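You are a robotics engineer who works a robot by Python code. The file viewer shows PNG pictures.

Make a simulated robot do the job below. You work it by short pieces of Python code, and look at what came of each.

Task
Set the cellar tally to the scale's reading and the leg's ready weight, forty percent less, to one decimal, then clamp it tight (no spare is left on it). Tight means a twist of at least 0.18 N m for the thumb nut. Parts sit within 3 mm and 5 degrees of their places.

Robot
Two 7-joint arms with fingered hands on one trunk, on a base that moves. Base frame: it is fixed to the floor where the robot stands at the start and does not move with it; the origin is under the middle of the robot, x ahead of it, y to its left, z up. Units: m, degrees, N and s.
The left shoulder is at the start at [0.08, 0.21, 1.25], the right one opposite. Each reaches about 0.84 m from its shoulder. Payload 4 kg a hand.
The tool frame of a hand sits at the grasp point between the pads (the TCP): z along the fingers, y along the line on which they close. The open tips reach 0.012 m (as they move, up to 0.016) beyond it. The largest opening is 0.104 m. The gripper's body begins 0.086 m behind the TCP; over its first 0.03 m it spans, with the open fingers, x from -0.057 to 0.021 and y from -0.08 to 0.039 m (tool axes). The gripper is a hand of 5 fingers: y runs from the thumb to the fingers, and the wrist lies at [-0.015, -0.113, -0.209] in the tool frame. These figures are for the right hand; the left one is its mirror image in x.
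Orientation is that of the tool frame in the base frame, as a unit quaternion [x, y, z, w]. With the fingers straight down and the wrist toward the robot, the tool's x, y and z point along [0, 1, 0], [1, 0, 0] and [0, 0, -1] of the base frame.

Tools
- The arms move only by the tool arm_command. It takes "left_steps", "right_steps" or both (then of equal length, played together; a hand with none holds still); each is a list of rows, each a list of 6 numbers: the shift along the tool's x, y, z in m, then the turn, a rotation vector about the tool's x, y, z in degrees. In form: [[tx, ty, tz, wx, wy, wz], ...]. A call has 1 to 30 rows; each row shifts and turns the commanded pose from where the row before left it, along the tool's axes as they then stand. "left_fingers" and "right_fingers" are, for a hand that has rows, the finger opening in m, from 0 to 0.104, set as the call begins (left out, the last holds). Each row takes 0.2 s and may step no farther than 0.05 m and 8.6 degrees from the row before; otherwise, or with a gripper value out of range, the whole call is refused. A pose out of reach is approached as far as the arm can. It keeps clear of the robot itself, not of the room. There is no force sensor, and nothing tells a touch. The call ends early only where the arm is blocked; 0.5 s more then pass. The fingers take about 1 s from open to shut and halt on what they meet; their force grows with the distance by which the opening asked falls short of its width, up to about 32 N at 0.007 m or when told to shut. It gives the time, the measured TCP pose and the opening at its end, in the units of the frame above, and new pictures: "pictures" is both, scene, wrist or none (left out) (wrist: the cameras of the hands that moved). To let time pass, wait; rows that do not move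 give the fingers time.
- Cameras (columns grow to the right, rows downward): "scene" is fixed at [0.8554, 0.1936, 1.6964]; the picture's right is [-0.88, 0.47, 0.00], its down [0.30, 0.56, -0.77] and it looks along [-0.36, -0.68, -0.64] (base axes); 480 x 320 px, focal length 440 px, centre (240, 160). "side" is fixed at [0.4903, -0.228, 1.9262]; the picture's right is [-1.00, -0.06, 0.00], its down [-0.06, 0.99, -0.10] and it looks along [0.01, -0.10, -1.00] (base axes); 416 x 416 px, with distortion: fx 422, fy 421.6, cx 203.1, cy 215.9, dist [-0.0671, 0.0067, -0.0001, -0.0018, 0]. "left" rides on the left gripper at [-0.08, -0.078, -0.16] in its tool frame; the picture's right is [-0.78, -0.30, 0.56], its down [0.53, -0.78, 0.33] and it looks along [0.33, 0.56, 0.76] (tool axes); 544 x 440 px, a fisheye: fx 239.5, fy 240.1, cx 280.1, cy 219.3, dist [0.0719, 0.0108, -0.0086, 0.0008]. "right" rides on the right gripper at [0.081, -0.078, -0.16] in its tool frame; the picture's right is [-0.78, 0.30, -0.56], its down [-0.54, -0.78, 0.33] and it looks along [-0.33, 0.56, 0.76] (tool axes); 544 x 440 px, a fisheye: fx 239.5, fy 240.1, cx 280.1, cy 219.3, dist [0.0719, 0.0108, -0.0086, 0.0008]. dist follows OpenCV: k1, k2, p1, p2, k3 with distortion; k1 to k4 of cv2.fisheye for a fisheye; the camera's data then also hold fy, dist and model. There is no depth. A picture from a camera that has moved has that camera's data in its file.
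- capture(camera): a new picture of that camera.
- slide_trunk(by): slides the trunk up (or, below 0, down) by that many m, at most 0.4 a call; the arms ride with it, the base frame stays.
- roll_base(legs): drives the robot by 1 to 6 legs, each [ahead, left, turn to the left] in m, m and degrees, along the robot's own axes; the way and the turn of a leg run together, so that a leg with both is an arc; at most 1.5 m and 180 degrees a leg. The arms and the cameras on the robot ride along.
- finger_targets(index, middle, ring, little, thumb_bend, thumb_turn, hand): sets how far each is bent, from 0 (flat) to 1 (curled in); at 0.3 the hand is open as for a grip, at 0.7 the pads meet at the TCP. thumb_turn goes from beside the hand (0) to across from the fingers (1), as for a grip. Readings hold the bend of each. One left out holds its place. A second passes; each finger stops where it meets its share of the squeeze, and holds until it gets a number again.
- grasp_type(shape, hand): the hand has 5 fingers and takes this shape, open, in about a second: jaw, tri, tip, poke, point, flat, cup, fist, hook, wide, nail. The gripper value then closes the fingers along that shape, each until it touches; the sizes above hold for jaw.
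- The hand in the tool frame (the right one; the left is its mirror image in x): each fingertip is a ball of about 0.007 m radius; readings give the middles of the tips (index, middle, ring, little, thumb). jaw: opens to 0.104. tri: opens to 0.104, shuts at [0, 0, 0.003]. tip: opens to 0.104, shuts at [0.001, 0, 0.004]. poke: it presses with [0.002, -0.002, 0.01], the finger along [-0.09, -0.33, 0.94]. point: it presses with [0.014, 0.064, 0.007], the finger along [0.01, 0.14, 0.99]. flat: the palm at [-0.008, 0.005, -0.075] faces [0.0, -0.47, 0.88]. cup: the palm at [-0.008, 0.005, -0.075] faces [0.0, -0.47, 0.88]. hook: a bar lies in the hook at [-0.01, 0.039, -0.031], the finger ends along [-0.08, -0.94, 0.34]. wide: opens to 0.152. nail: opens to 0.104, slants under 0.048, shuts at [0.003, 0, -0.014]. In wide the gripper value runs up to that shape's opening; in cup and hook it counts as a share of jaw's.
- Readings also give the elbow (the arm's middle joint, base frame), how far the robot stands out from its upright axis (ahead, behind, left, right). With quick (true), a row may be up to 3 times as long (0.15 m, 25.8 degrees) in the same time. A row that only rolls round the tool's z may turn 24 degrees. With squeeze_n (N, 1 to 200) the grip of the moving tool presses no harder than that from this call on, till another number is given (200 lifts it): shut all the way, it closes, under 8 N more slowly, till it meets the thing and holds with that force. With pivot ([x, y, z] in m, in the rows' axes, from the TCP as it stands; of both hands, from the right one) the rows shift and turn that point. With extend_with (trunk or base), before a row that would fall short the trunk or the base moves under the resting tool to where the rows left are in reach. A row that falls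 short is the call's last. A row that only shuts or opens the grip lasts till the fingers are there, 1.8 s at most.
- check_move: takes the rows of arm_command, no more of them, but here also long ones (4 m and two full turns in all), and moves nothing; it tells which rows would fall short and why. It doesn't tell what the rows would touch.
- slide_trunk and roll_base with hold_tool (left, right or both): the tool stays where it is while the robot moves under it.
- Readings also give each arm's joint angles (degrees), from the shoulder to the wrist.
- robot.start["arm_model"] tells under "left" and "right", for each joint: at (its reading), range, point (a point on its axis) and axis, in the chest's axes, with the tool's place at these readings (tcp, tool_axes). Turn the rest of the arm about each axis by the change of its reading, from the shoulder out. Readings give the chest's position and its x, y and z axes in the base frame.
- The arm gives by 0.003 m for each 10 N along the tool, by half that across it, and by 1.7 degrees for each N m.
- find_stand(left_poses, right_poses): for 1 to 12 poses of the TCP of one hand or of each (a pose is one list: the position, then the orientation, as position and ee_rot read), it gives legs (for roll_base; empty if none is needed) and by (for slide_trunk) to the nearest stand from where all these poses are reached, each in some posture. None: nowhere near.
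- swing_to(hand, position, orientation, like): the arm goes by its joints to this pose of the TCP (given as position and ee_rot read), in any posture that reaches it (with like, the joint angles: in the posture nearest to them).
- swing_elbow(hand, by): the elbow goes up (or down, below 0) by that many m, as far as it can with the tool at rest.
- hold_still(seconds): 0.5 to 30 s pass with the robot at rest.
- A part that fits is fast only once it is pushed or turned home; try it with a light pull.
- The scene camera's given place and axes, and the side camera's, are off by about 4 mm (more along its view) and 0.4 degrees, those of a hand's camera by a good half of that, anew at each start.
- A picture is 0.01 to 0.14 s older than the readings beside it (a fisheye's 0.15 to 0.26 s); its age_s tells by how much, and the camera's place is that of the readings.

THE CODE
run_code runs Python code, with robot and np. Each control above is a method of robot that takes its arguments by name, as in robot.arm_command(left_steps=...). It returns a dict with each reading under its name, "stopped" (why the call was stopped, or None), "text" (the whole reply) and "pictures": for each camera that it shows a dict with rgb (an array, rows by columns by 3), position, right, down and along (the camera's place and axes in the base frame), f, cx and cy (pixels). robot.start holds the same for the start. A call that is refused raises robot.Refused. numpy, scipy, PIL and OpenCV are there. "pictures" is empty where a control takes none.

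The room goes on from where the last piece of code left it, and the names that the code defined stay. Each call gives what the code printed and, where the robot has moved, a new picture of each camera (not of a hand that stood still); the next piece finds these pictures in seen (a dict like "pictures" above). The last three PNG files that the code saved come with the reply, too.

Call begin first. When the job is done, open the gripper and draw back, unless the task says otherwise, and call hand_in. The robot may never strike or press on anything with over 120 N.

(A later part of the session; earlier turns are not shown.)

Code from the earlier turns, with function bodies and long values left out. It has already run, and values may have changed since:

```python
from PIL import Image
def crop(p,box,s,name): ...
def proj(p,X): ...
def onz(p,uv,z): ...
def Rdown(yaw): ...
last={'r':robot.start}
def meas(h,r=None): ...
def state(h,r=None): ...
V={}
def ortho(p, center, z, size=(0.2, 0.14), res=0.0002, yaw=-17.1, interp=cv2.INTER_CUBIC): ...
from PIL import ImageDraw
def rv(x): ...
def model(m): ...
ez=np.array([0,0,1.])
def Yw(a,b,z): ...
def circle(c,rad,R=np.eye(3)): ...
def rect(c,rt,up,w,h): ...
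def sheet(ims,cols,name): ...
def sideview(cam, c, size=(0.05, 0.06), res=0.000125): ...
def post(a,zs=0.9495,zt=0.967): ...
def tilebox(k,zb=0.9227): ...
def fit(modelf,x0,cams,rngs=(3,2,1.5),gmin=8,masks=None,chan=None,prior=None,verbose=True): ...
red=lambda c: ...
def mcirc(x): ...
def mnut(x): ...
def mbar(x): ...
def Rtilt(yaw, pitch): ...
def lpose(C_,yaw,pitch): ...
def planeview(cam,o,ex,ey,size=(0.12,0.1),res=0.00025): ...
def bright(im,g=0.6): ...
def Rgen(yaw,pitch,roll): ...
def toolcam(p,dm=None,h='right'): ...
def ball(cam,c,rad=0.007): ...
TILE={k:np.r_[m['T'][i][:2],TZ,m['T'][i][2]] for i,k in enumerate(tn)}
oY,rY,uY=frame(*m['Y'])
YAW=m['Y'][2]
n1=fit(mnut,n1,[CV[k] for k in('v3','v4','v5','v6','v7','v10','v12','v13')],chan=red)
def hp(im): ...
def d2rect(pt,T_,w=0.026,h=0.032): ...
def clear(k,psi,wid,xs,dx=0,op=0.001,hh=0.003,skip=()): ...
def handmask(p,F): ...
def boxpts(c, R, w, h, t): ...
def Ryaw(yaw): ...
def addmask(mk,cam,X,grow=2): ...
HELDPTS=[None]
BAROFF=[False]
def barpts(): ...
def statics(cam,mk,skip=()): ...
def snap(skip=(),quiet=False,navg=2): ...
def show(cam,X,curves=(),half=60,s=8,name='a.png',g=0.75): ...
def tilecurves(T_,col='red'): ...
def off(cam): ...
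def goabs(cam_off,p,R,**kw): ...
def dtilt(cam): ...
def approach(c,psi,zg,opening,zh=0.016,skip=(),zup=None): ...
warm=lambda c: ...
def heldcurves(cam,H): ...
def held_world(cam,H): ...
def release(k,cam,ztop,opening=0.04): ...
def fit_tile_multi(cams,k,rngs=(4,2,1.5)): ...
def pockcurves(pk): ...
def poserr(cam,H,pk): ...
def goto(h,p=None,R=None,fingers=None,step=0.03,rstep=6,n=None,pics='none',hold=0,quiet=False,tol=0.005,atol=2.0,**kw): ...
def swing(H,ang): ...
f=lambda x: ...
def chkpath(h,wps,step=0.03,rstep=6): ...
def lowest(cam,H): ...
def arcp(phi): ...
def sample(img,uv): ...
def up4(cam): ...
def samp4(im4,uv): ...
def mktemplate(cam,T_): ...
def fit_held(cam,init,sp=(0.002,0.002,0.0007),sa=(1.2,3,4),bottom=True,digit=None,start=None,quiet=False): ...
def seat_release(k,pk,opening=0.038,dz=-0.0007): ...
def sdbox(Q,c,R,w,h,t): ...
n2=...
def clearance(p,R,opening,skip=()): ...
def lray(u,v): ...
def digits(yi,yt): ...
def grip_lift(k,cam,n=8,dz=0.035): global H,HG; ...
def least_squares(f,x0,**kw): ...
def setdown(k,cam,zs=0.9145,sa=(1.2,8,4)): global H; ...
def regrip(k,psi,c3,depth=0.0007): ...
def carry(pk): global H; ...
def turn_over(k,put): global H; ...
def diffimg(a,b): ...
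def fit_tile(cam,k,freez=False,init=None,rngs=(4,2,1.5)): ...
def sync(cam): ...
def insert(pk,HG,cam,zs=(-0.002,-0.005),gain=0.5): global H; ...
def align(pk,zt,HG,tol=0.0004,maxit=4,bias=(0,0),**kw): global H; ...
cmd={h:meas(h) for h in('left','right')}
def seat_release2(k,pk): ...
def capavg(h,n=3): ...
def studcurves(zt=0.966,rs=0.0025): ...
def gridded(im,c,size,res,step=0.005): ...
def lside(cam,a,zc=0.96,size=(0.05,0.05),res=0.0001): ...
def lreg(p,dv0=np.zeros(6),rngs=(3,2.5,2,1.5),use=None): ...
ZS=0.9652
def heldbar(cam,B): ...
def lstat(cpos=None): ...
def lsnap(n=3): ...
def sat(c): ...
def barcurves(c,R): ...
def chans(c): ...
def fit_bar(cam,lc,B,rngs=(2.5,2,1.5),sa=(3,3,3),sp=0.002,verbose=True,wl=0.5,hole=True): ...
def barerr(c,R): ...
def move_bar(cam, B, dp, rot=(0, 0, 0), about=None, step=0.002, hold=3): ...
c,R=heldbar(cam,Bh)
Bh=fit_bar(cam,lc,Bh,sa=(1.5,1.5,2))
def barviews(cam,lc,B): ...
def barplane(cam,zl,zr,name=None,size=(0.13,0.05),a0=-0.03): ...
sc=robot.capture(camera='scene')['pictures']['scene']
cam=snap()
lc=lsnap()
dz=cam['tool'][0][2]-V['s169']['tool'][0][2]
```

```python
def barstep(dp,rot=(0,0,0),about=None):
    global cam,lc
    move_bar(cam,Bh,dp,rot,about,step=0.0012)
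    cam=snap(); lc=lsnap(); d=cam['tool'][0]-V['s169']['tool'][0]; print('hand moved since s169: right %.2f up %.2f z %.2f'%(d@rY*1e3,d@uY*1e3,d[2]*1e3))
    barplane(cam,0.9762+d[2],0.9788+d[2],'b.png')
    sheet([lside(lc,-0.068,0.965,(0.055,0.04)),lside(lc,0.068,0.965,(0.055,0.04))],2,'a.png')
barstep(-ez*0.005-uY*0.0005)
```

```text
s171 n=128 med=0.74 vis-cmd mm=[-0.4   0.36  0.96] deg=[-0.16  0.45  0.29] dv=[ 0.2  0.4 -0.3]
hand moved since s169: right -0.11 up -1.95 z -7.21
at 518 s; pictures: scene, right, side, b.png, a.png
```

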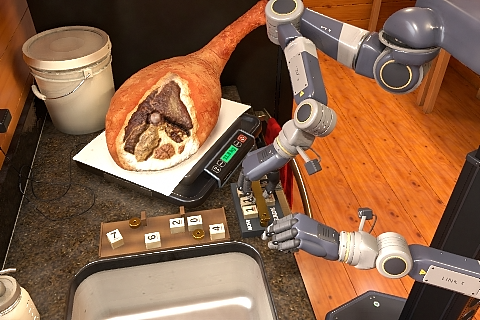

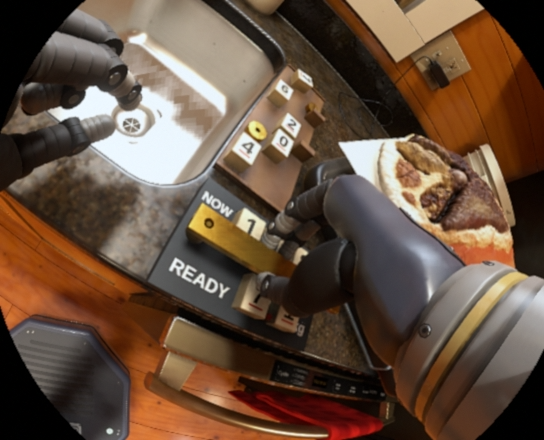

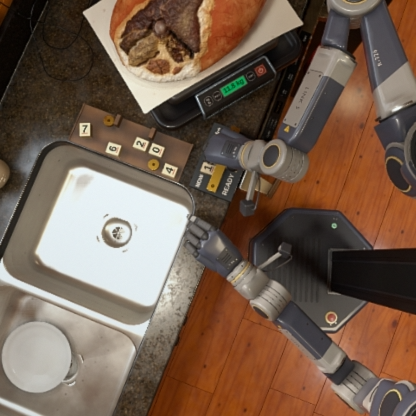

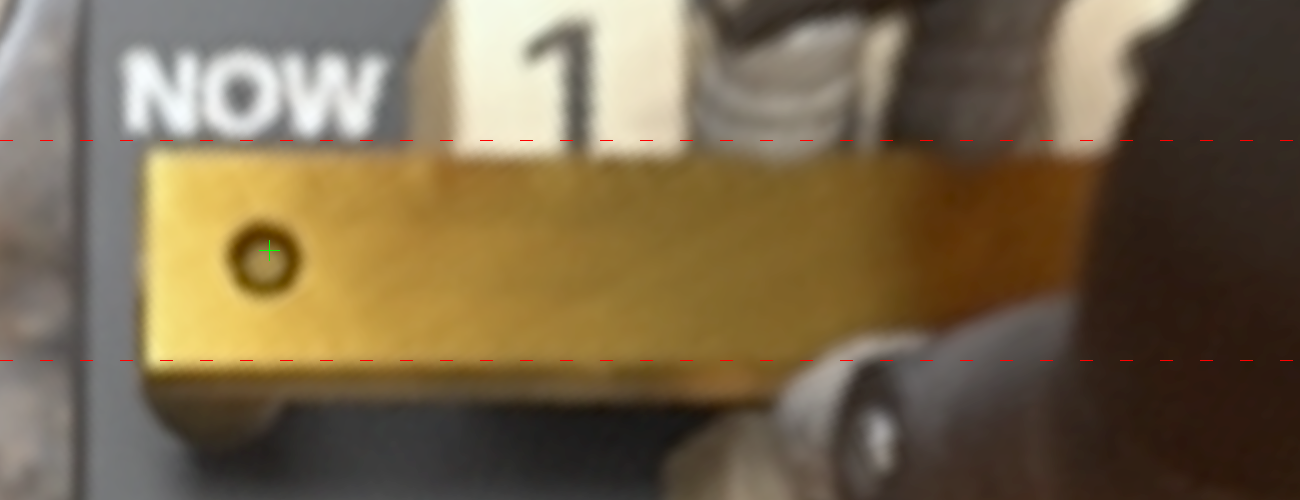

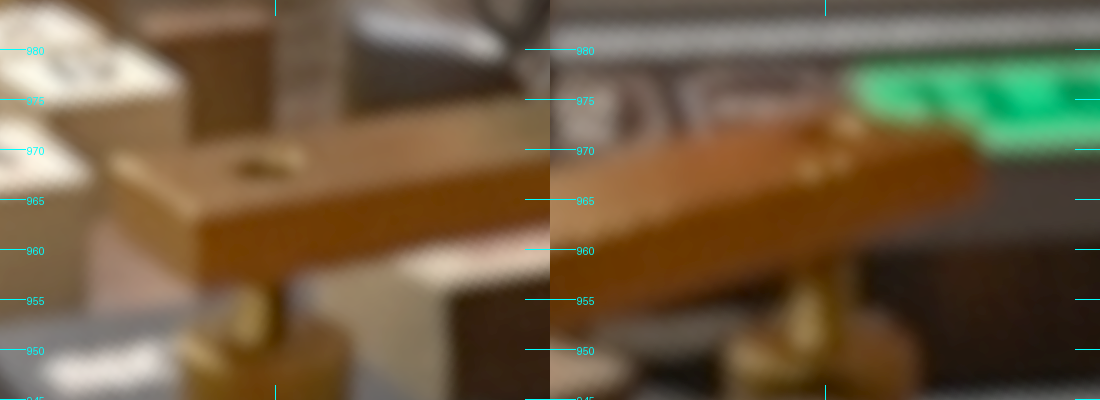

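```python
barstep(uY*0.0006+rY*0.0002,(0,0,0.15))
barstep(-ez*0.004)
```

```text
s172 n=133 med=0.66 vis-cmd mm=[-0.66 -0.18  1.68] deg=[-0.19  0.41  0.16] dv=[-0.4  0.5 -0.9]
hand moved since s169: right 0.68 up -1.45 z -6.49
s173 n=124 med=0.65 vis-cmd mm=[0.08 0.41 1.62] deg=[-0.14  0.47  0.08] dv=[-0.4  0.3  0.9]
hand moved since s169: right -0.11 up -0.94 z -10.55
at 521 s; pictures: scene, right, side, b.png, a.png
```

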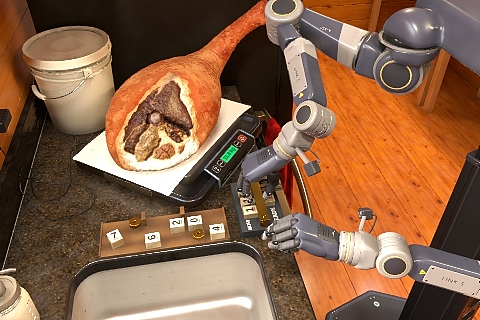

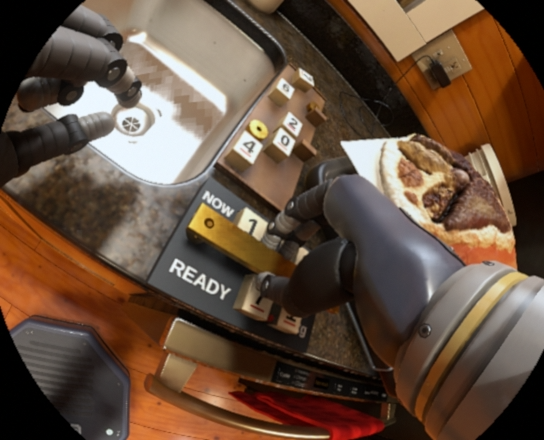

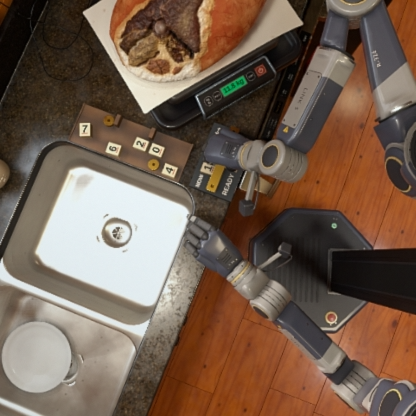

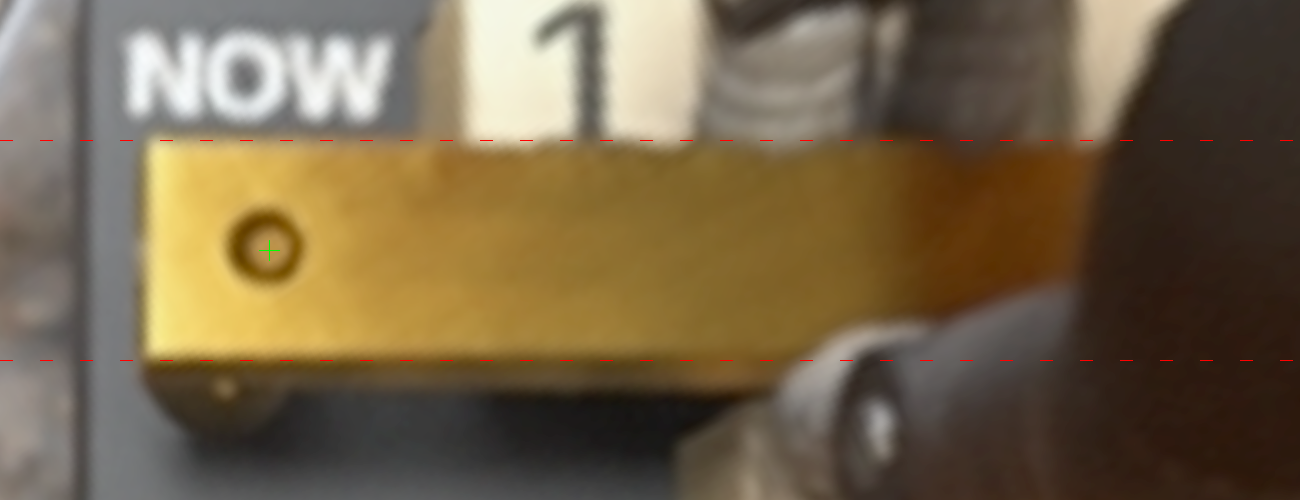

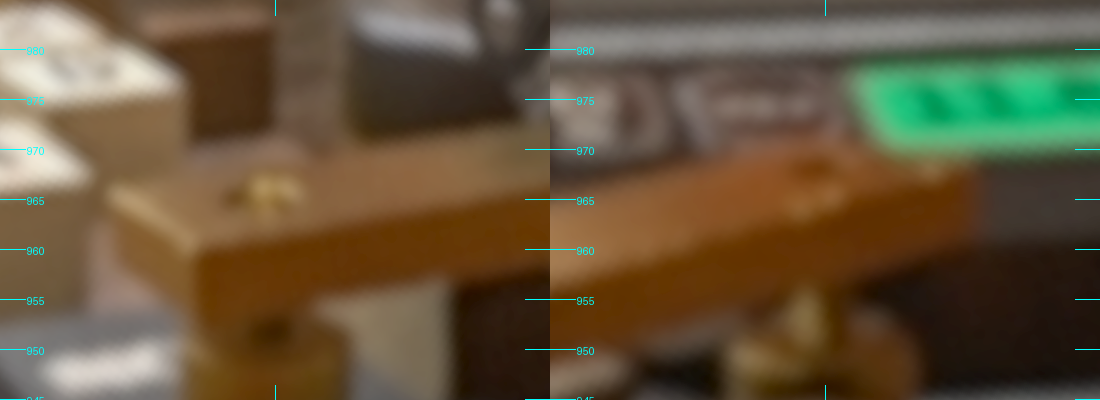

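```python
print(cam['tool'][0])
barstep(-ez*0.0042,(0,1.1,0)); print(cam['tool'][0])
Image.open('a.png').save('c.png')
r=goto('right',fingers=0.032,hold=5,quiet=True); HELDPTS[0]=None
r=goto('right',cmd['right'][0]+ez*0.04,step=0.007,hold=3)
bar=np.array([*Yw(0,0,0.957),YAW-90,0.0225,0.1603,0.068,0.0032]); BAROFF[0]=False
cam=snap(); lc=lsnap()
show(cam,Yw(-0.02,0,0.957),barcurves(np.array(bar[:3]),Ryaw(bar[3]))[:1],half=80,s=6,name='b.png')
sheet([lside(lc,-0.068,0.96,(0.055,0.04)),lside(lc,0.068,0.96,(0.055,0.04))],2,'a.png')
```

```text
[ 0.4607 -0.4434  0.9683]
s174 n=128 med=0.77 vis-cmd mm=[ 0.1  -0.94  1.76] deg=[-0.16  0.25  0.14] dv=[ 0.5 -1.4 -0.7]
hand moved since s169: right 1.22 up -0.49 z -14.43
[ 0.4607 -0.4448  0.9644]
right t=526.9 p=[ 0.4603 -0.4449  1.0041] yaw=-19.3 tilt=4.4 gap=0.0346 err_mm=[-0.3 -1.1  1.4] err_deg=[-0.41  0.29  0.03] q=[63.1, 99.3, -104.6, 128.5, 50.0, -76.1, 92.9] stop=None
s175 n=150 med=0.63 vis-cmd mm=[-1.5  -0.31  1.25] deg=[0.14 0.09 0.18] dv=[-1.9  1.1  0.4]
at 527 s; pictures: scene, right, side, c.png, b.png, a.png
```

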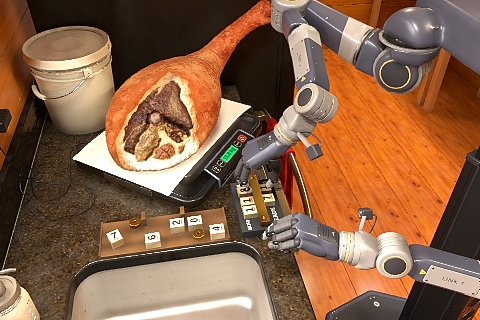

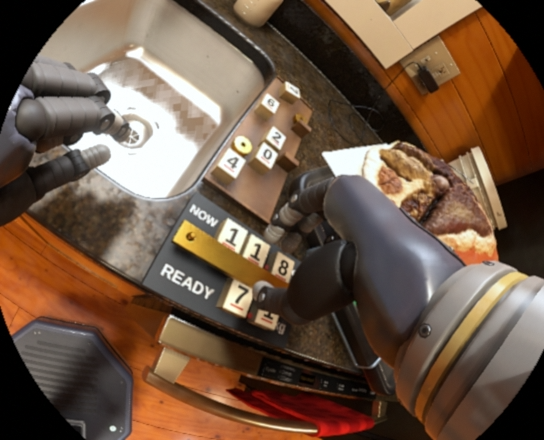

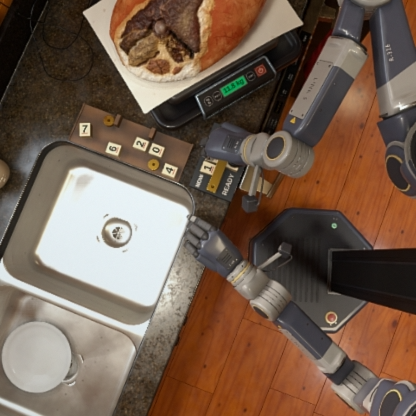

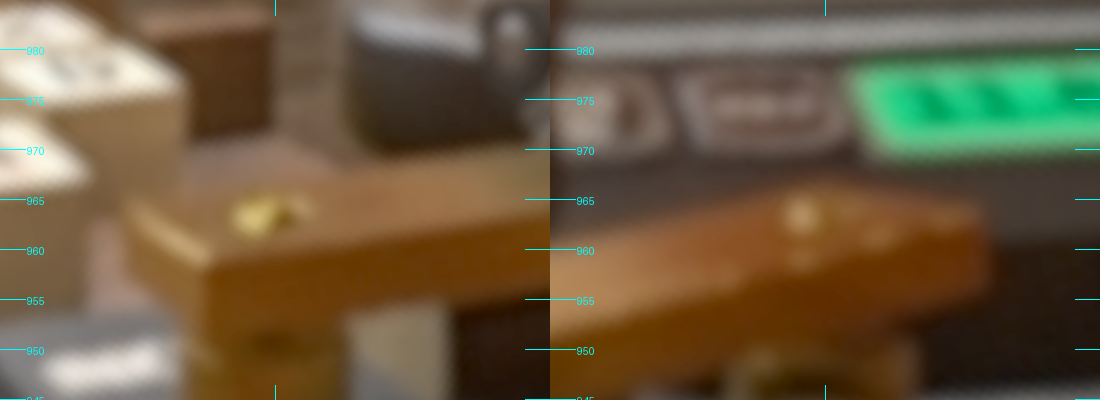

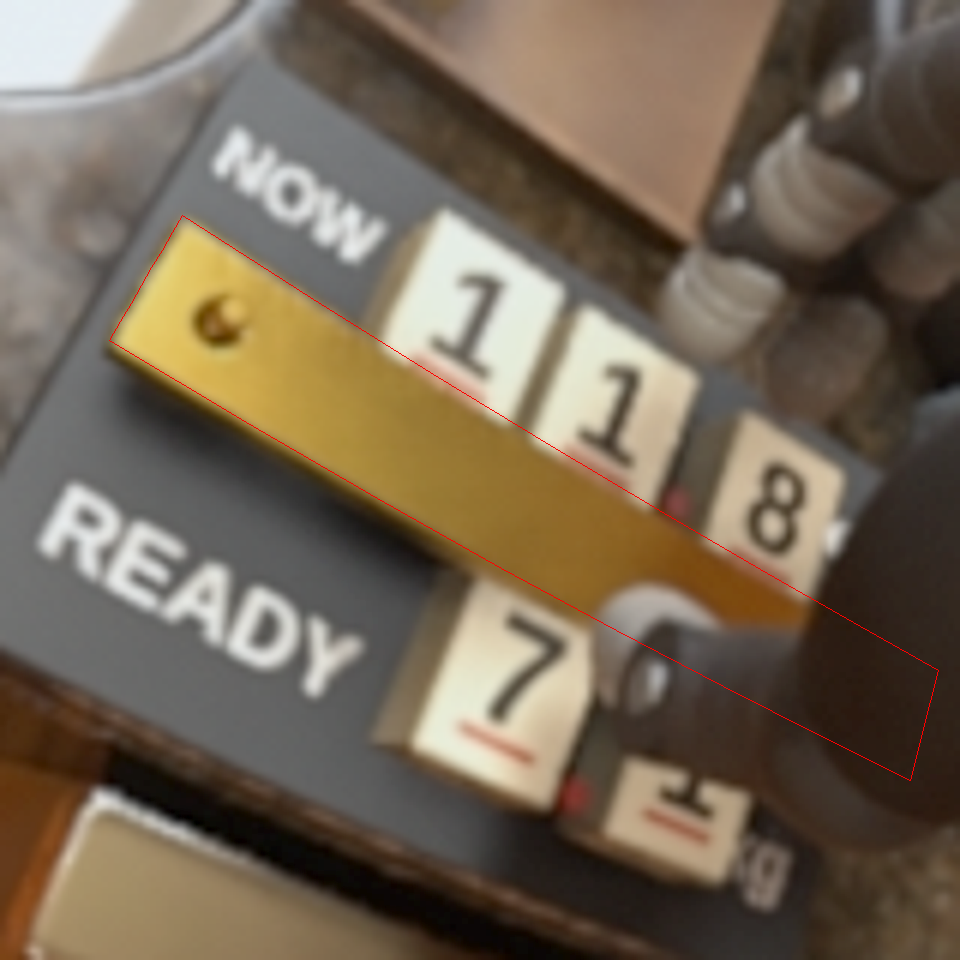

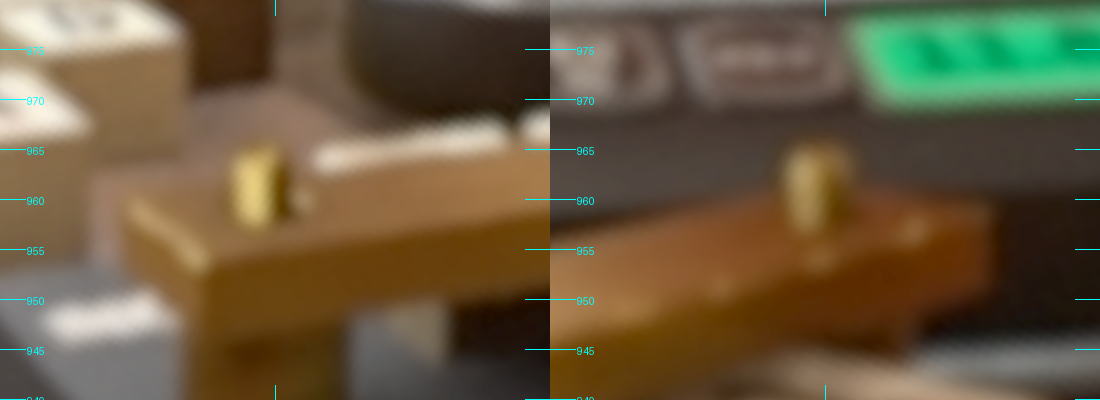

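```python
r=goto('right',[0.58,-0.49,1.02],-25,step=0.025,quiet=True)
r=goto('right',[0.70,-0.54,1.01],-25,step=0.025,hold=3); ca=snap()
r=goto('right',[0.70,-0.54,1.01],-65,step=0.025,hold=3); cb=snap()
n2=fit(mnut,n2,[ca,cb],chan=red,masks=[ca['mask'],cb['mask']])
n1b=fit(mnut,n1,[ca,cb],chan=red,masks=[ca['mask'],cb['mask']])
ims=[ortho(c,(0.68,-0.49),0.9342,(0.13,0.26),0.00025,yaw=YAW) for c in(ca,cb)]
bright(Image.fromarray(np.hstack(ims)),0.7).save('a.png')
```

```text
right t=530.6 p=[ 0.7    -0.5404  1.0096] yaw=-25.2 tilt=0.7 gap=0.0347 err_mm=[ 0.  -0.4 -0.4] err_deg=[-0.37  0.58 -0.16] q=[46.6, 92.4, -100.3, 69.0, 64.7, -58.6, 57.9] stop=None
s176 n=100 med=0.33 vis-cmd mm=[-0.25  0.11  0.01] deg=[-0.32  0.55 -0.02] dv=[-0.   1.1 -0.4]
right t=532.6 p=[ 0.7004 -0.5401  1.0093] yaw=-64.7 tilt=0.6 gap=0.0347 err_mm=[ 0.4 -0.1 -0.7] err_deg=[0.1  0.61 0.29] q=[32.3, 93.3, -102.8, 56.5, 62.6, -82.0, 93.3] stop=None
s177 n=104 med=0.32 vis-cmd mm=[ 1.3  -0.44 -0.74] deg=[-0.02  0.61  0.37] dv=[-0.5  0.1 -0.2]
n 53 med px 0.116 out 5 [ 0.737  -0.5389  0.9332  0.0134  0.0029]
n 68 med px 0.169 out 1 [ 0.6209 -0.4362  0.934   0.0131  0.0031]
at 533 s; pictures: scene, right, side, a.png
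```

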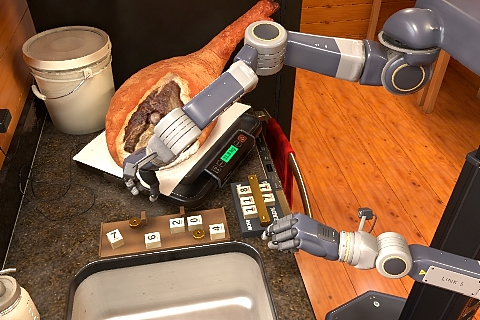

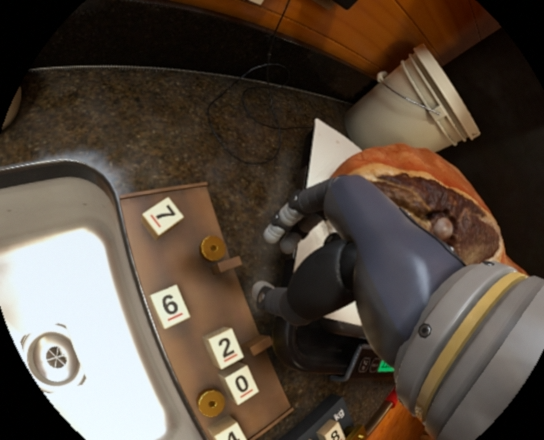

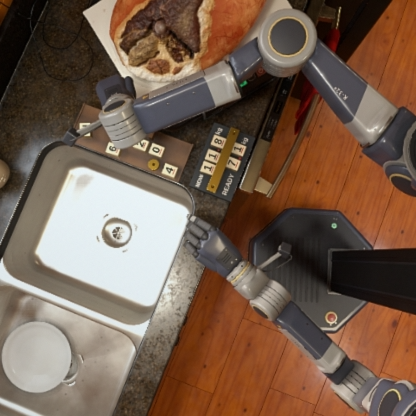

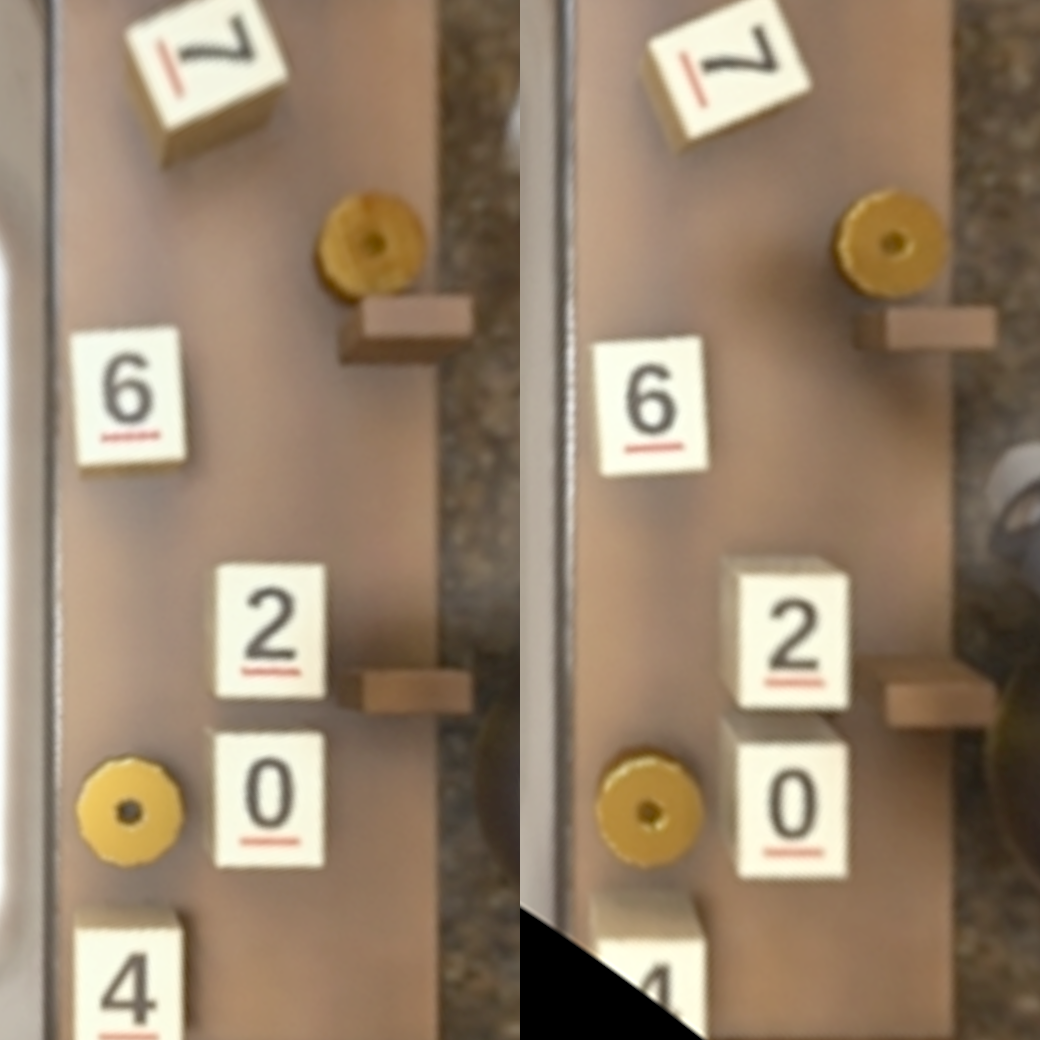

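```python
n2=fit(mnut,np.r_[n2[:2],0.9341,0.013,0.003],[ca,cb],chan=red,masks=[ca['mask'],cb['mask']],prior=lambda x:np.array([(x[2]-0.9341)/2e-5]))
psi=-66; R=Rdown(psi); cn=np.r_[n2[:2],0]-R[:,1]*0.0012
print(chkpath('right',[(cn+ez*1.0,psi),(cn+ez*0.935,psi)],0.02,6))
r=goto('right',cn+ez*1.0,psi,fingers=0.030,hold=3,quiet=True)
cam=approach(cn,psi,0.9350,0.030)
print(last['r']['right_fingertips'])
def nutcurves(c,R=np.eye(3)): return [(circle(c,0.013,R),'red'),(circle(c,0.003,R),'red'),(circle(c-R[:,2]*0.012,0.013,R),'cyan')]
pt,Rt=cam['tool']; print('nut in tool',np.round(Rt.T@(n2[:3]-pt)*1e3,2))
show(cam,n2[:3],nutcurves(n2[:3]),half=50,s=9)
```

```text
n 54 med px 0.185 out 4 [ 0.7369 -0.5385  0.9341  0.0133  0.0029]
every row is in reach
s178 n=80 med=0.32 vis-cmd mm=[ 0.12 -1.33 -1.34] deg=[-0.23  0.59  0.08] dv=[ 1.7 -0.7  0.1]
s179 n=77 med=0.34 vis-cmd mm=[ 0.47 -0.82 -1.35] deg=[-0.25  0.57  0.1 ] dv=[ 0.1 -0.4 -0.2]
s180 n=71 med=0.34 vis-cmd mm=[ 0.83 -1.32 -1.26] deg=[-0.21  0.6   0.12] dv=[ 0.9 -0.4 -1.2]
tool [ 0.7371 -0.5374  0.9351] want [ 0.7364 -0.5374  0.935 ] tilt change [0.02 0.   0.04] gap 0.0292
[[0.0081, 0.0209, 0.0043], [-0.0088, 0.0224, 0.0039], [-0.0251, -0.0069, -0.0559], [-0.0363, -0.0083, -0.0626], [-0.0004, -0.0226, 0.0028]]
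nut in tool [-0.65  0.92  0.98]
at 539 s; pictures: scene, right, side, a.png
```

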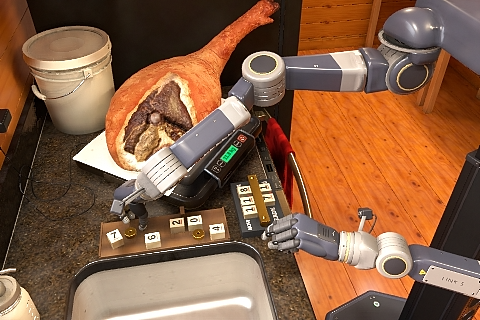

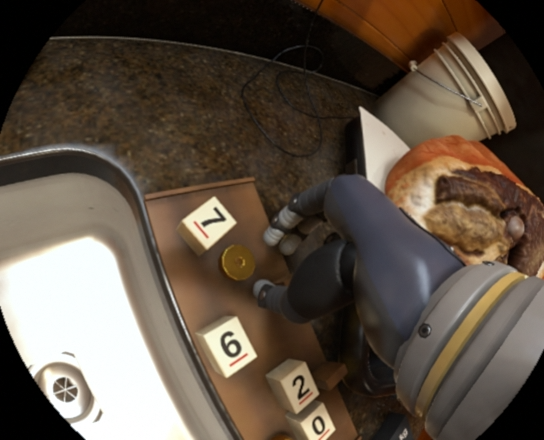

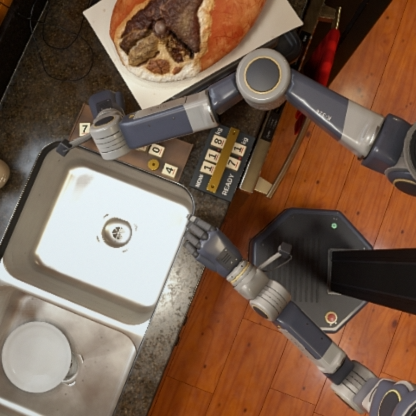

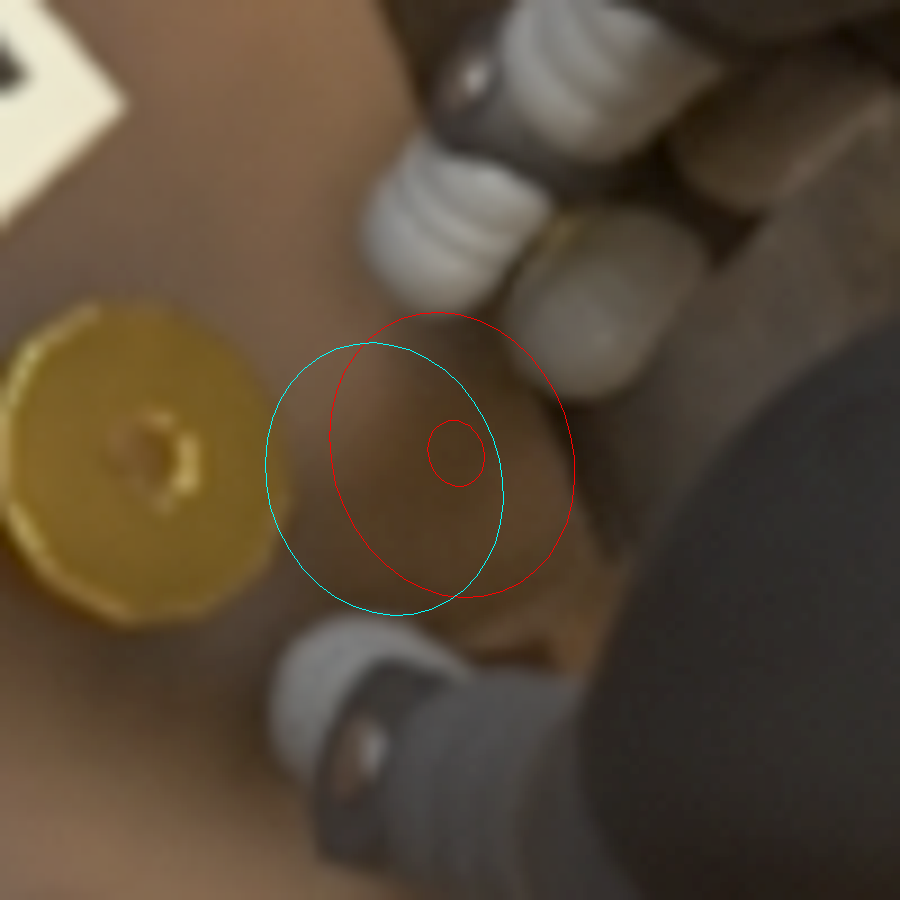

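```python
import inspect
print(sorted(V.keys(), key=lambda s:(len(s),s))[-8:])
from PIL import Image
ims=[V[k]['rgb'] for k in ['s177','s178','s179','s180'] if k in V]
for k in ['s177','s178','s179','s180']:
    if k in V: print(k, V[k]['tool'] if not isinstance(V[k]['tool'],tuple) else V[k]['tool'][0])
W=np.vstack([np.hstack(ims[:2]),np.hstack(ims[2:4])]) if len(ims)==4 else np.hstack(ims)
Image.fromarray(W).save('a.png')
```

```text
['r_tip0.026', 'r_tip0.036', 'r_tri0.026', 'r_tri0.036', 'l_nail0.026', 'l_nail0.036', 'r_nail0.026', 'r_nail0.036']
s177 [ 0.7013 -0.5404  1.0093]
s178 [ 0.7366 -0.5387  0.9497]
s179 [ 0.7368 -0.5369  0.94  ]
s180 [ 0.7371 -0.5374  0.9351]
at 539 s; pictures: a.png
```

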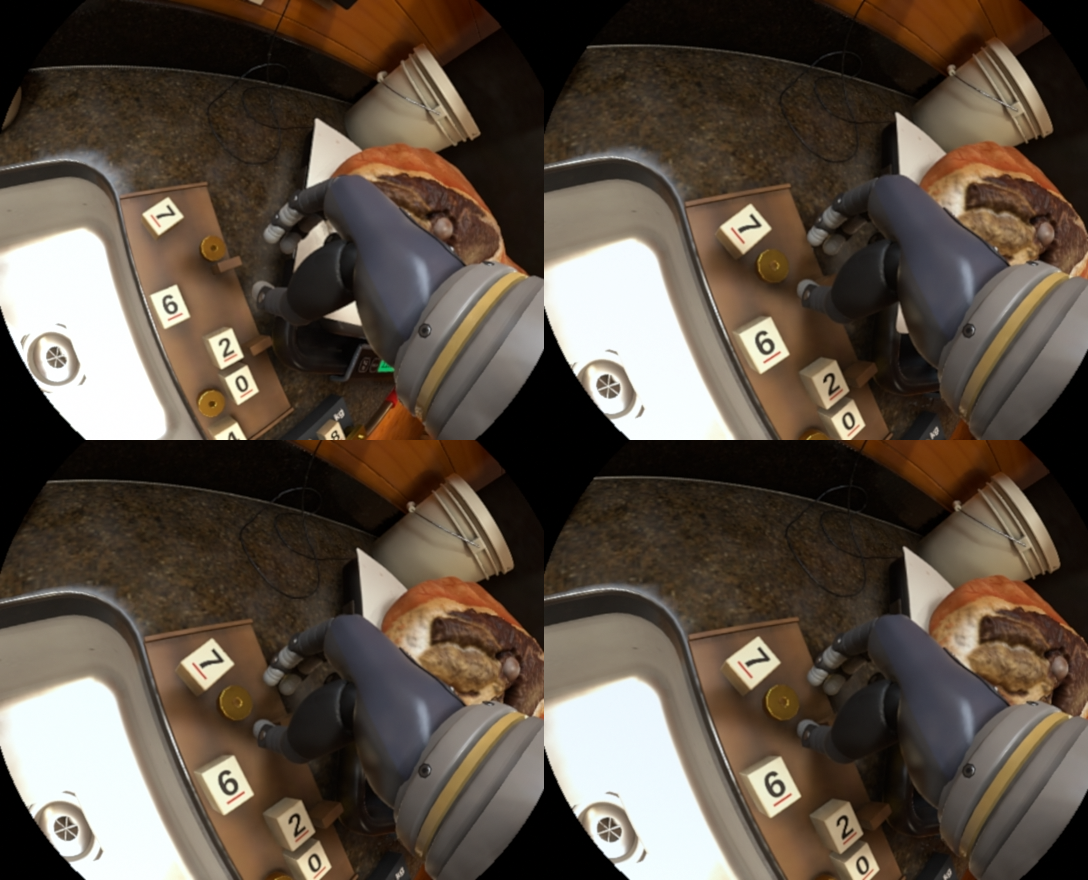

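```python
print(n1,n2)
for k,uv in [('s177',(213,248)),('s178',(228,264)),('s179',(235,261)),('s180',(237,262))]:
    print(k, onz(V[k],np.array(uv,float),0.9342), proj(V[k],np.array([[0.7369,-0.5385,0.9342]])))
for k,uv in [('s177',(163,215)),('s178',(201,228)),('s179',(206,222)),('s180',(208,222))]:
    print(k,'7f', onz(V[k],np.array(uv,float),0.9423))
```

```text
[ 0.6209 -0.4361  0.9342  0.013   0.0031] [ 0.7369 -0.5385  0.9341  0.0133  0.0029]
s177 [ 0.7366 -0.538   0.9342] [[213.15   247.5054]]
s178 [ 0.7564 -0.5134  0.9342] [[262.6713 264.4503]]
s179 [ 0.7562 -0.5135  0.9342] [[270.282  261.3258]]
s180 [ 0.7556 -0.5124  0.9342] [[273.3817 260.8928]]
s177 7f [ 0.7905 -0.5109  0.9423]
s178 7f [ 0.7908 -0.5097  0.9423]
s179 7f [ 0.7918 -0.5098  0.9423]
s180 7f [ 0.7909 -0.5091  0.9423]
at 539 s; pictures: none, as the robot has not moved
```

```python
print(np.round(last['r']['right_fingertips'],4))
goto('right',cmd['right'][0]+[0,0,0.04],step=0.01,hold=2)
cam=snap()
p0=onz(V['s180'],np.array([237.,262.]),0.9342)
x=fit(mnut,[0.7562,-0.5134,0.9342,0.013,0.003],[cam,V['s180'],V['s178']],chan=red,masks=[cam['mask'],V['s180']['mask'],V['s178']['mask']])
T7=fit_tile(cam,'7f'); print(TILE)
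show(cam,x[:3],nutcurves(x[:3])+tilecurves(T7),half=70,s=6)
```

```text
[[ 0.0081  0.0209  0.0043]
 [-0.0088  0.0224  0.0039]
 [-0.0251 -0.0069 -0.0559]
 [-0.0363 -0.0083 -0.0626]
 [-0.0004 -0.0226  0.0028]]
right t=540.1 p=[ 0.7371 -0.5355  0.9735] yaw=-66.0 tilt=0.1 gap=0.0292 err_mm=[ 0.8  0.5 -2.8] err_deg=[-0.26  0.71  0.09] q=[23.7, 87.8, -103.9, 40.6, 61.3, -76.8, 90.5] stop=None
s181 n=84 med=0.32 vis-cmd mm=[ 1.81 -0.66 -2.4 ] deg=[-0.23  0.6   0.14] dv=[ 0.1 -0.3 -0.1]
n 59 med px 0.099 out 2 [ 0.7551 -0.5136  0.9347  0.0134  0.0027]
n 40 med px 0.105 out 0 [  0.7905  -0.5109   0.9423 -84.954 ]
{'7f': array([  0.7904,  -0.5108,   0.9423, -85.1235]), '8': array([  0.4676,  -0.4947,   0.9506, -17.9512]), '1a': array([  0.4217,  -0.4801,   0.9502, -17.751 ]), '1b': array([  0.4791,  -0.4594,   0.951 , -18.1704]), '6': array([  0.718 ,  -0.467 ,   0.9423, -14.4869]), '1c': array([  0.4891,  -0.4304,   0.9513, -17.7441]), '2': array([  0.6534,  -0.4822,   0.9423, -18.1385]), '0': array([  0.6147,  -0.4691,   0.9423, -17.8383]), '4': array([  0.5805,  -0.4222,   0.9423, -17.8526]), '7': array([  0.4332,  -0.4452,   0.9508, -18.1663])}
at 540 s; pictures: scene, right, side, a.png
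```

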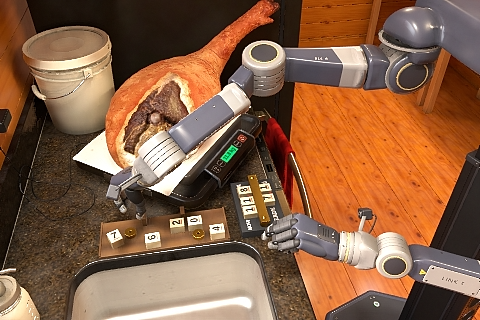

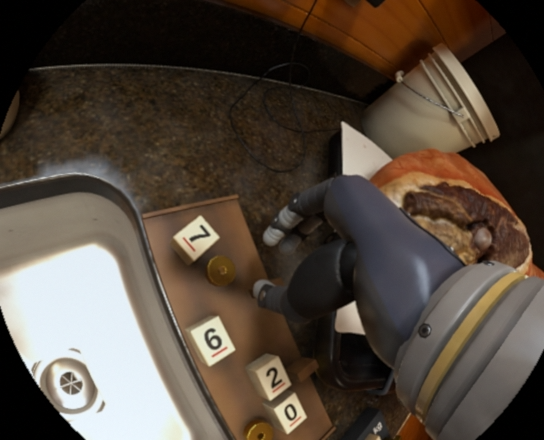

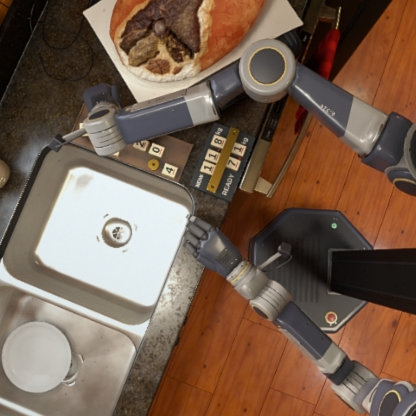

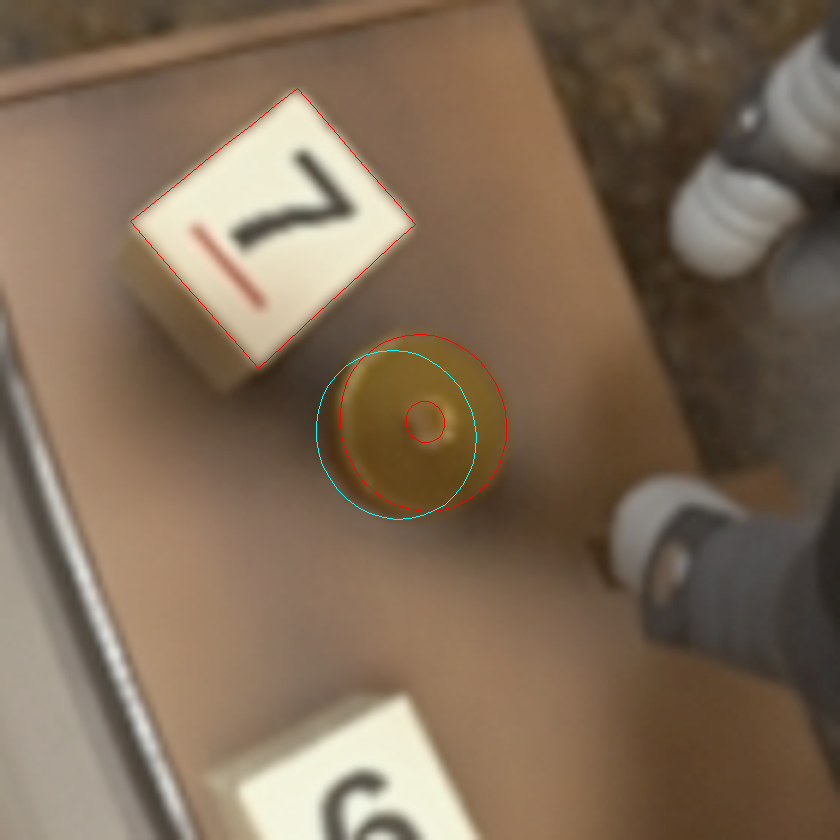

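```python
n2=np.array([0.7551,-0.5136,0.9343,0.013,0.003]); TILE['7f']=T7
am=robot.start['arm_model']['right']
print(am.keys() if isinstance(am,dict) else type(am))
try:
    print([j['range'] for j in am['joints']])
except Exception as e: print(am)
print(cmd['right'][0], meas('right')[0])
for psi in (-75,-85,-95,-105):
    print(psi); chkpath('right',[([*n2[:2],0.975],psi),([*n2[:2],0.935],psi)])
print(last['r']['text'])
```

```text
dict_keys(['at', 'range', 'point', 'axis', 'slides', 'tcp', 'tool_axes'])
{'at': [82.27, 64.36, -25.86, 101.05, 67.67, -115.39, -9.6], 'range': [[-107.0, 107.0], [-66.0, 124.0], [-147.0, 147.0], [2.0, 147.0], [-164.0, 164.0], [-115.0, 115.0], [-172.0, 172.0]], 'point': [[0.077, -0.2074, 0.0707], [0.0772, -0.2075, 0.0007], [0.0882, -0.288, -0.0381], [0.1042, -0.4692, -0.1448], [0.1432, -0.4647, -0.0549], [0.2351, -0.4949, 0.1247], [0.2774, -0.495, 0.0689]], 'axis': [[0.0023, -0.002, -1.0], [-0.9909, -0.1345, -0.002], [0.1222, -0.8942, -0.4307], [-0.8672, -0.3073, 0.3919], [0.4504, -0.1481, 0.8805], [-0.1328, -0.9863, -0.098], [0.6045, -0.0023, -0.7966]], 'slides': [False, False, False, False, False, False, False], 'tcp': [0.3493, -0.4805, -0.0842], 'tool_axes': [[-0.0001, 1.0, -0.0029], [1.0, 0.0001, 0.0034], [0.0034, -0.0029, -1.0]]}
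[ 0.7363 -0.536   0.9763] [ 0.7371 -0.5355  0.9735]
-75
-85
-95
-105
time: 540.1
left_position: [0.5194, -0.3, 0.9952]
left_ee_rot: [0.8, 0.381, 0.199, 0.418]
left_finger_gap: 0.0096
left_shape: tip
left_bend: [0.66, 0.93, 0.95, 0.96, 0.67, 1.0]
left_fingertips: [[-0.0011, 0.0123, 0.0044], [0.009, -0.0033, -0.047], [0.0246, -0.0072, -0.0544], [0.037, -0.0081, -0.0618], [-0.0001, -0.0131, 0.0029]]
left_joint angles: [72.5, 4.4, -112.8, 101.2, -10.9, -7.4, 14.8]
left_elbow: [0.1226, 0.0531, 0.9532]
right_position: [0.7371, -0.5355, 0.9735]
right_ee_rot: [0.978, 0.208, -0.001, 0.0]
right_finger_gap: 0.0292
right_shape: tri
right_bend: [0.59, 0.58, 0.95, 0.96, 0.58, 1.0]
right_fingertips: [[0.0081, 0.0209, 0.0043], [-0.0088, 0.0224, 0.0039], [-0.0251, -0.0069, -0.0559], [-0.0363, -0.0083, -0.0626], [-0.0004, -0.0226, 0.0028]]
right_joint angles: [23.7, 87.8, -103.9, 40.6, 61.3, -76.8, 90.5]
right_elbow: [0.3946, -0.5386, 1.2445]
right joints allow a turn about the tool's z of: [20.0, -110.0]
trunk travel left (down, up): [-0.625, 0.215]
robot x, y, heading: [0.051, -0.1857, -0.1]
stands out: [0.724, 0.27, 0.31, 0.415]
chest position: [0.0539, -0.1917, 1.2511]
chest axes: [[1.0, 0.0004, -0.0027], [-0.0004, 1.0, 0.0007], [0.0027, -0.0007, 1.0]]
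at 540 s; pictures: scene, side
```

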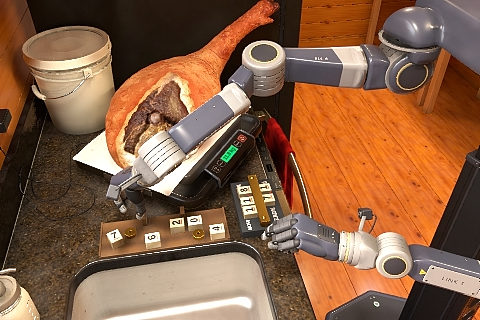

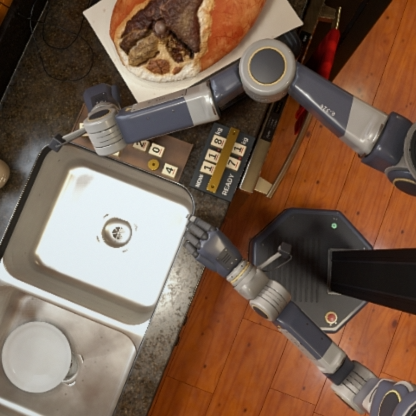

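```python
for psi in (-45,-60,-75,-85,-95):
    print(psi, chkpath('right',[([*n2[:2],0.975],psi),([*n2[:2],0.935],psi)]))
def triclear(c,psi,opening,z=0.935,skip=()):
    R=Rdown(psi); p=np.array([c[0],c[1],z])-R[:,1]*0.0012; o=opening/2+0.007
    tips={'index':[0.0081,o,0.004],'middle':[-0.0088,o+0.0007,0.004],'thumb':[0,-o-0.0006,0.003]}
    out={}
    for nm,t in tips.items():
        Q=(p+R@np.array(t))[None]
        d={j:(sdbox(Q,T_[:3],Ryaw(T_[3]),.026,.032,.02)-0.0072).min() for j,T_ in TILE.items() if j not in skip}
        for j,b in(('restA',(0.716,-0.54)),('restB',(0.63,-0.51))): d[j]=(sdbox(Q,np.array([*b,0.946]),Ryaw(YAW),.026,.010,.025)-0.0072).min()
        j=min(d,key=d.get); out[nm]=(j,round(float(d[j])*1e3,1))
    return out
for psi in (-45,-60,-70,-75,-80,-85,-95,-105,90,100,110):
    print(psi,triclear(n2,psi,0.032))
```

```text
-45 every row is in reach
-60 every row is in reach
-75 every row is in reach
-85 right hand would fall short: row 6 (row 6: joint 4 at its end (1 is at the shoulder); short by 0.02 m and 0.0 degrees; the last pose is in reach with the trunk moved by -0.1 m; with extend_with the robot looks for a place from which the rows are in reach)
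-95 right hand would fall short: row 4, 5, 7 (row 4: joint 4 at its end (1 is at the shoulder); short by 0.004 m and 3.0 degrees; no clear posture reaches the last pose from here; it does with the base 0.1 m ahead and 0.0 to the left; it does with the tool turned by [19.0, -23.0, 0.0] degrees about the base axes; with extend_with the robot looks for a place from which the rows are in reach)
-45 {'index': ('7f', -4.9), 'middle': ('7f', 9.0), 'thumb': ('6', 7.3)}
-60 {'index': ('7f', -1.2), 'middle': ('7f', 15.1), 'thumb': ('6', 7.9)}
-70 {'index': ('7f', 2.2), 'middle': ('7f', 19.1), 'thumb': ('6', 10.5)}
-75 {'index': ('7f', 4.2), 'middle': ('7f', 21.0), 'thumb': ('6', 12.2)}
-80 {'index': ('7f', 6.2), 'middle': ('restA', 19.6), 'thumb': ('6', 14.1)}
-85 {'index': ('7f', 8.2), 'middle': ('restA', 17.5), 'thumb': ('6', 16.1)}
-95 {'index': ('7f', 12.2), 'middle': ('restA', 13.3), 'thumb': ('7f', 13.0)}
-105 {'index': ('7f', 16.2), 'middle': ('restA', 9.2), 'thumb': ('7f', 8.8)}
90 {'index': ('6', 11.5), 'middle': ('7f', 6.0), 'thumb': ('7f', 18.8)}
100 {'index': ('6', 9.3), 'middle': ('7f', 10.2), 'thumb': ('7f', 14.8)}
110 {'index': ('6', 8.5), 'middle': ('7f', 14.3), 'thumb': ('7f', 10.6)}
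at 540 s; pictures: scene, side
```

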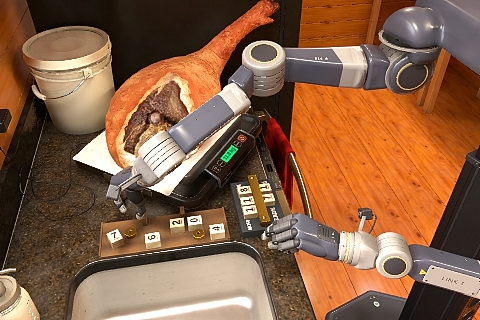

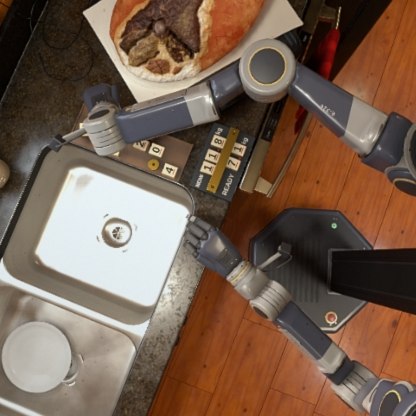

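```python
goto('right',[0.705,-0.515,1.0],-66,hold=1)
r=robot.roll_base(legs=[[0.05,0,0]]); last['r']=r; print(r['stopped'], r['robot x, y, heading'] if 'robot x, y, heading' in r else '')
cmd['right']=meas('right'); cmd['left']=meas('left'); state('right'); state('left')
print(chkpath('right',[([*n2[:2],0.985],-85),([*n2[:2],0.935],-85)]))
goto('right',[*n2[:2],0.985],-85,fingers=0.034,hold=3)
cam=snap()
x=fit(mnut,n2,[cam],chan=red,masks=[cam['mask']],prior=lambda x:np.array([(x[2]-0.9343)/0.00005]))
show(cam,x[:3],nutcurves(x[:3])+tilecurves(TILE['7f']),half=70,s=6)
```

```text
right t=541.1 p=[ 0.704  -0.5142  0.9996] yaw=-66.2 tilt=0.6 gap=0.0292 err_mm=[-1.   0.8 -0.4] err_deg=[-0.43  0.38 -0.21] q=[28.3, 91.3, -102.7, 54.7, 60.9, -83.7, 96.9] stop=None
None [0.1019, -0.1929, 0.2]
right t=542.7 p=[ 0.755  -0.5148  0.9977] yaw=-66.1 tilt=0.5 gap=0.0292 err_mm=[0. 0. 0.] err_deg=[0. 0. 0.] q=[28.4, 91.4, -102.7, 54.9, 61.0, -83.7, 96.9] stop=None
left t=542.7 p=[ 0.5692 -0.2997  0.9938] yaw=-39.1 tilt=55.1 gap=0.0096 err_mm=[0. 0. 0.] err_deg=[0. 0. 0.] q=[72.5, 4.4, -112.8, 101.2, -11.0, -7.5, 14.9] stop=None
every row is in reach
right t=544.4 p=[ 0.7547 -0.5135  0.9855] yaw=-85.2 tilt=0.1 gap=0.0338 err_mm=[-0.4  0.1  0.5] err_deg=[-0.    0.11 -0.19] q=[20.0, 88.1, -101.0, 40.4, 61.5, -92.1, 107.3] stop=None
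s182 n=113 med=0.34 vis-cmd mm=[ 0.14 -1.49  1.1 ] deg=[-0.19  0.27 -0.  ] dv=[ 1.  -0.3 -1.5]
n 8 med px 0.044 out 1 [ 0.7555 -0.5135  0.9343  0.0131  0.003 ]
at 544 s; pictures: scene, right, left, side, a.png
```

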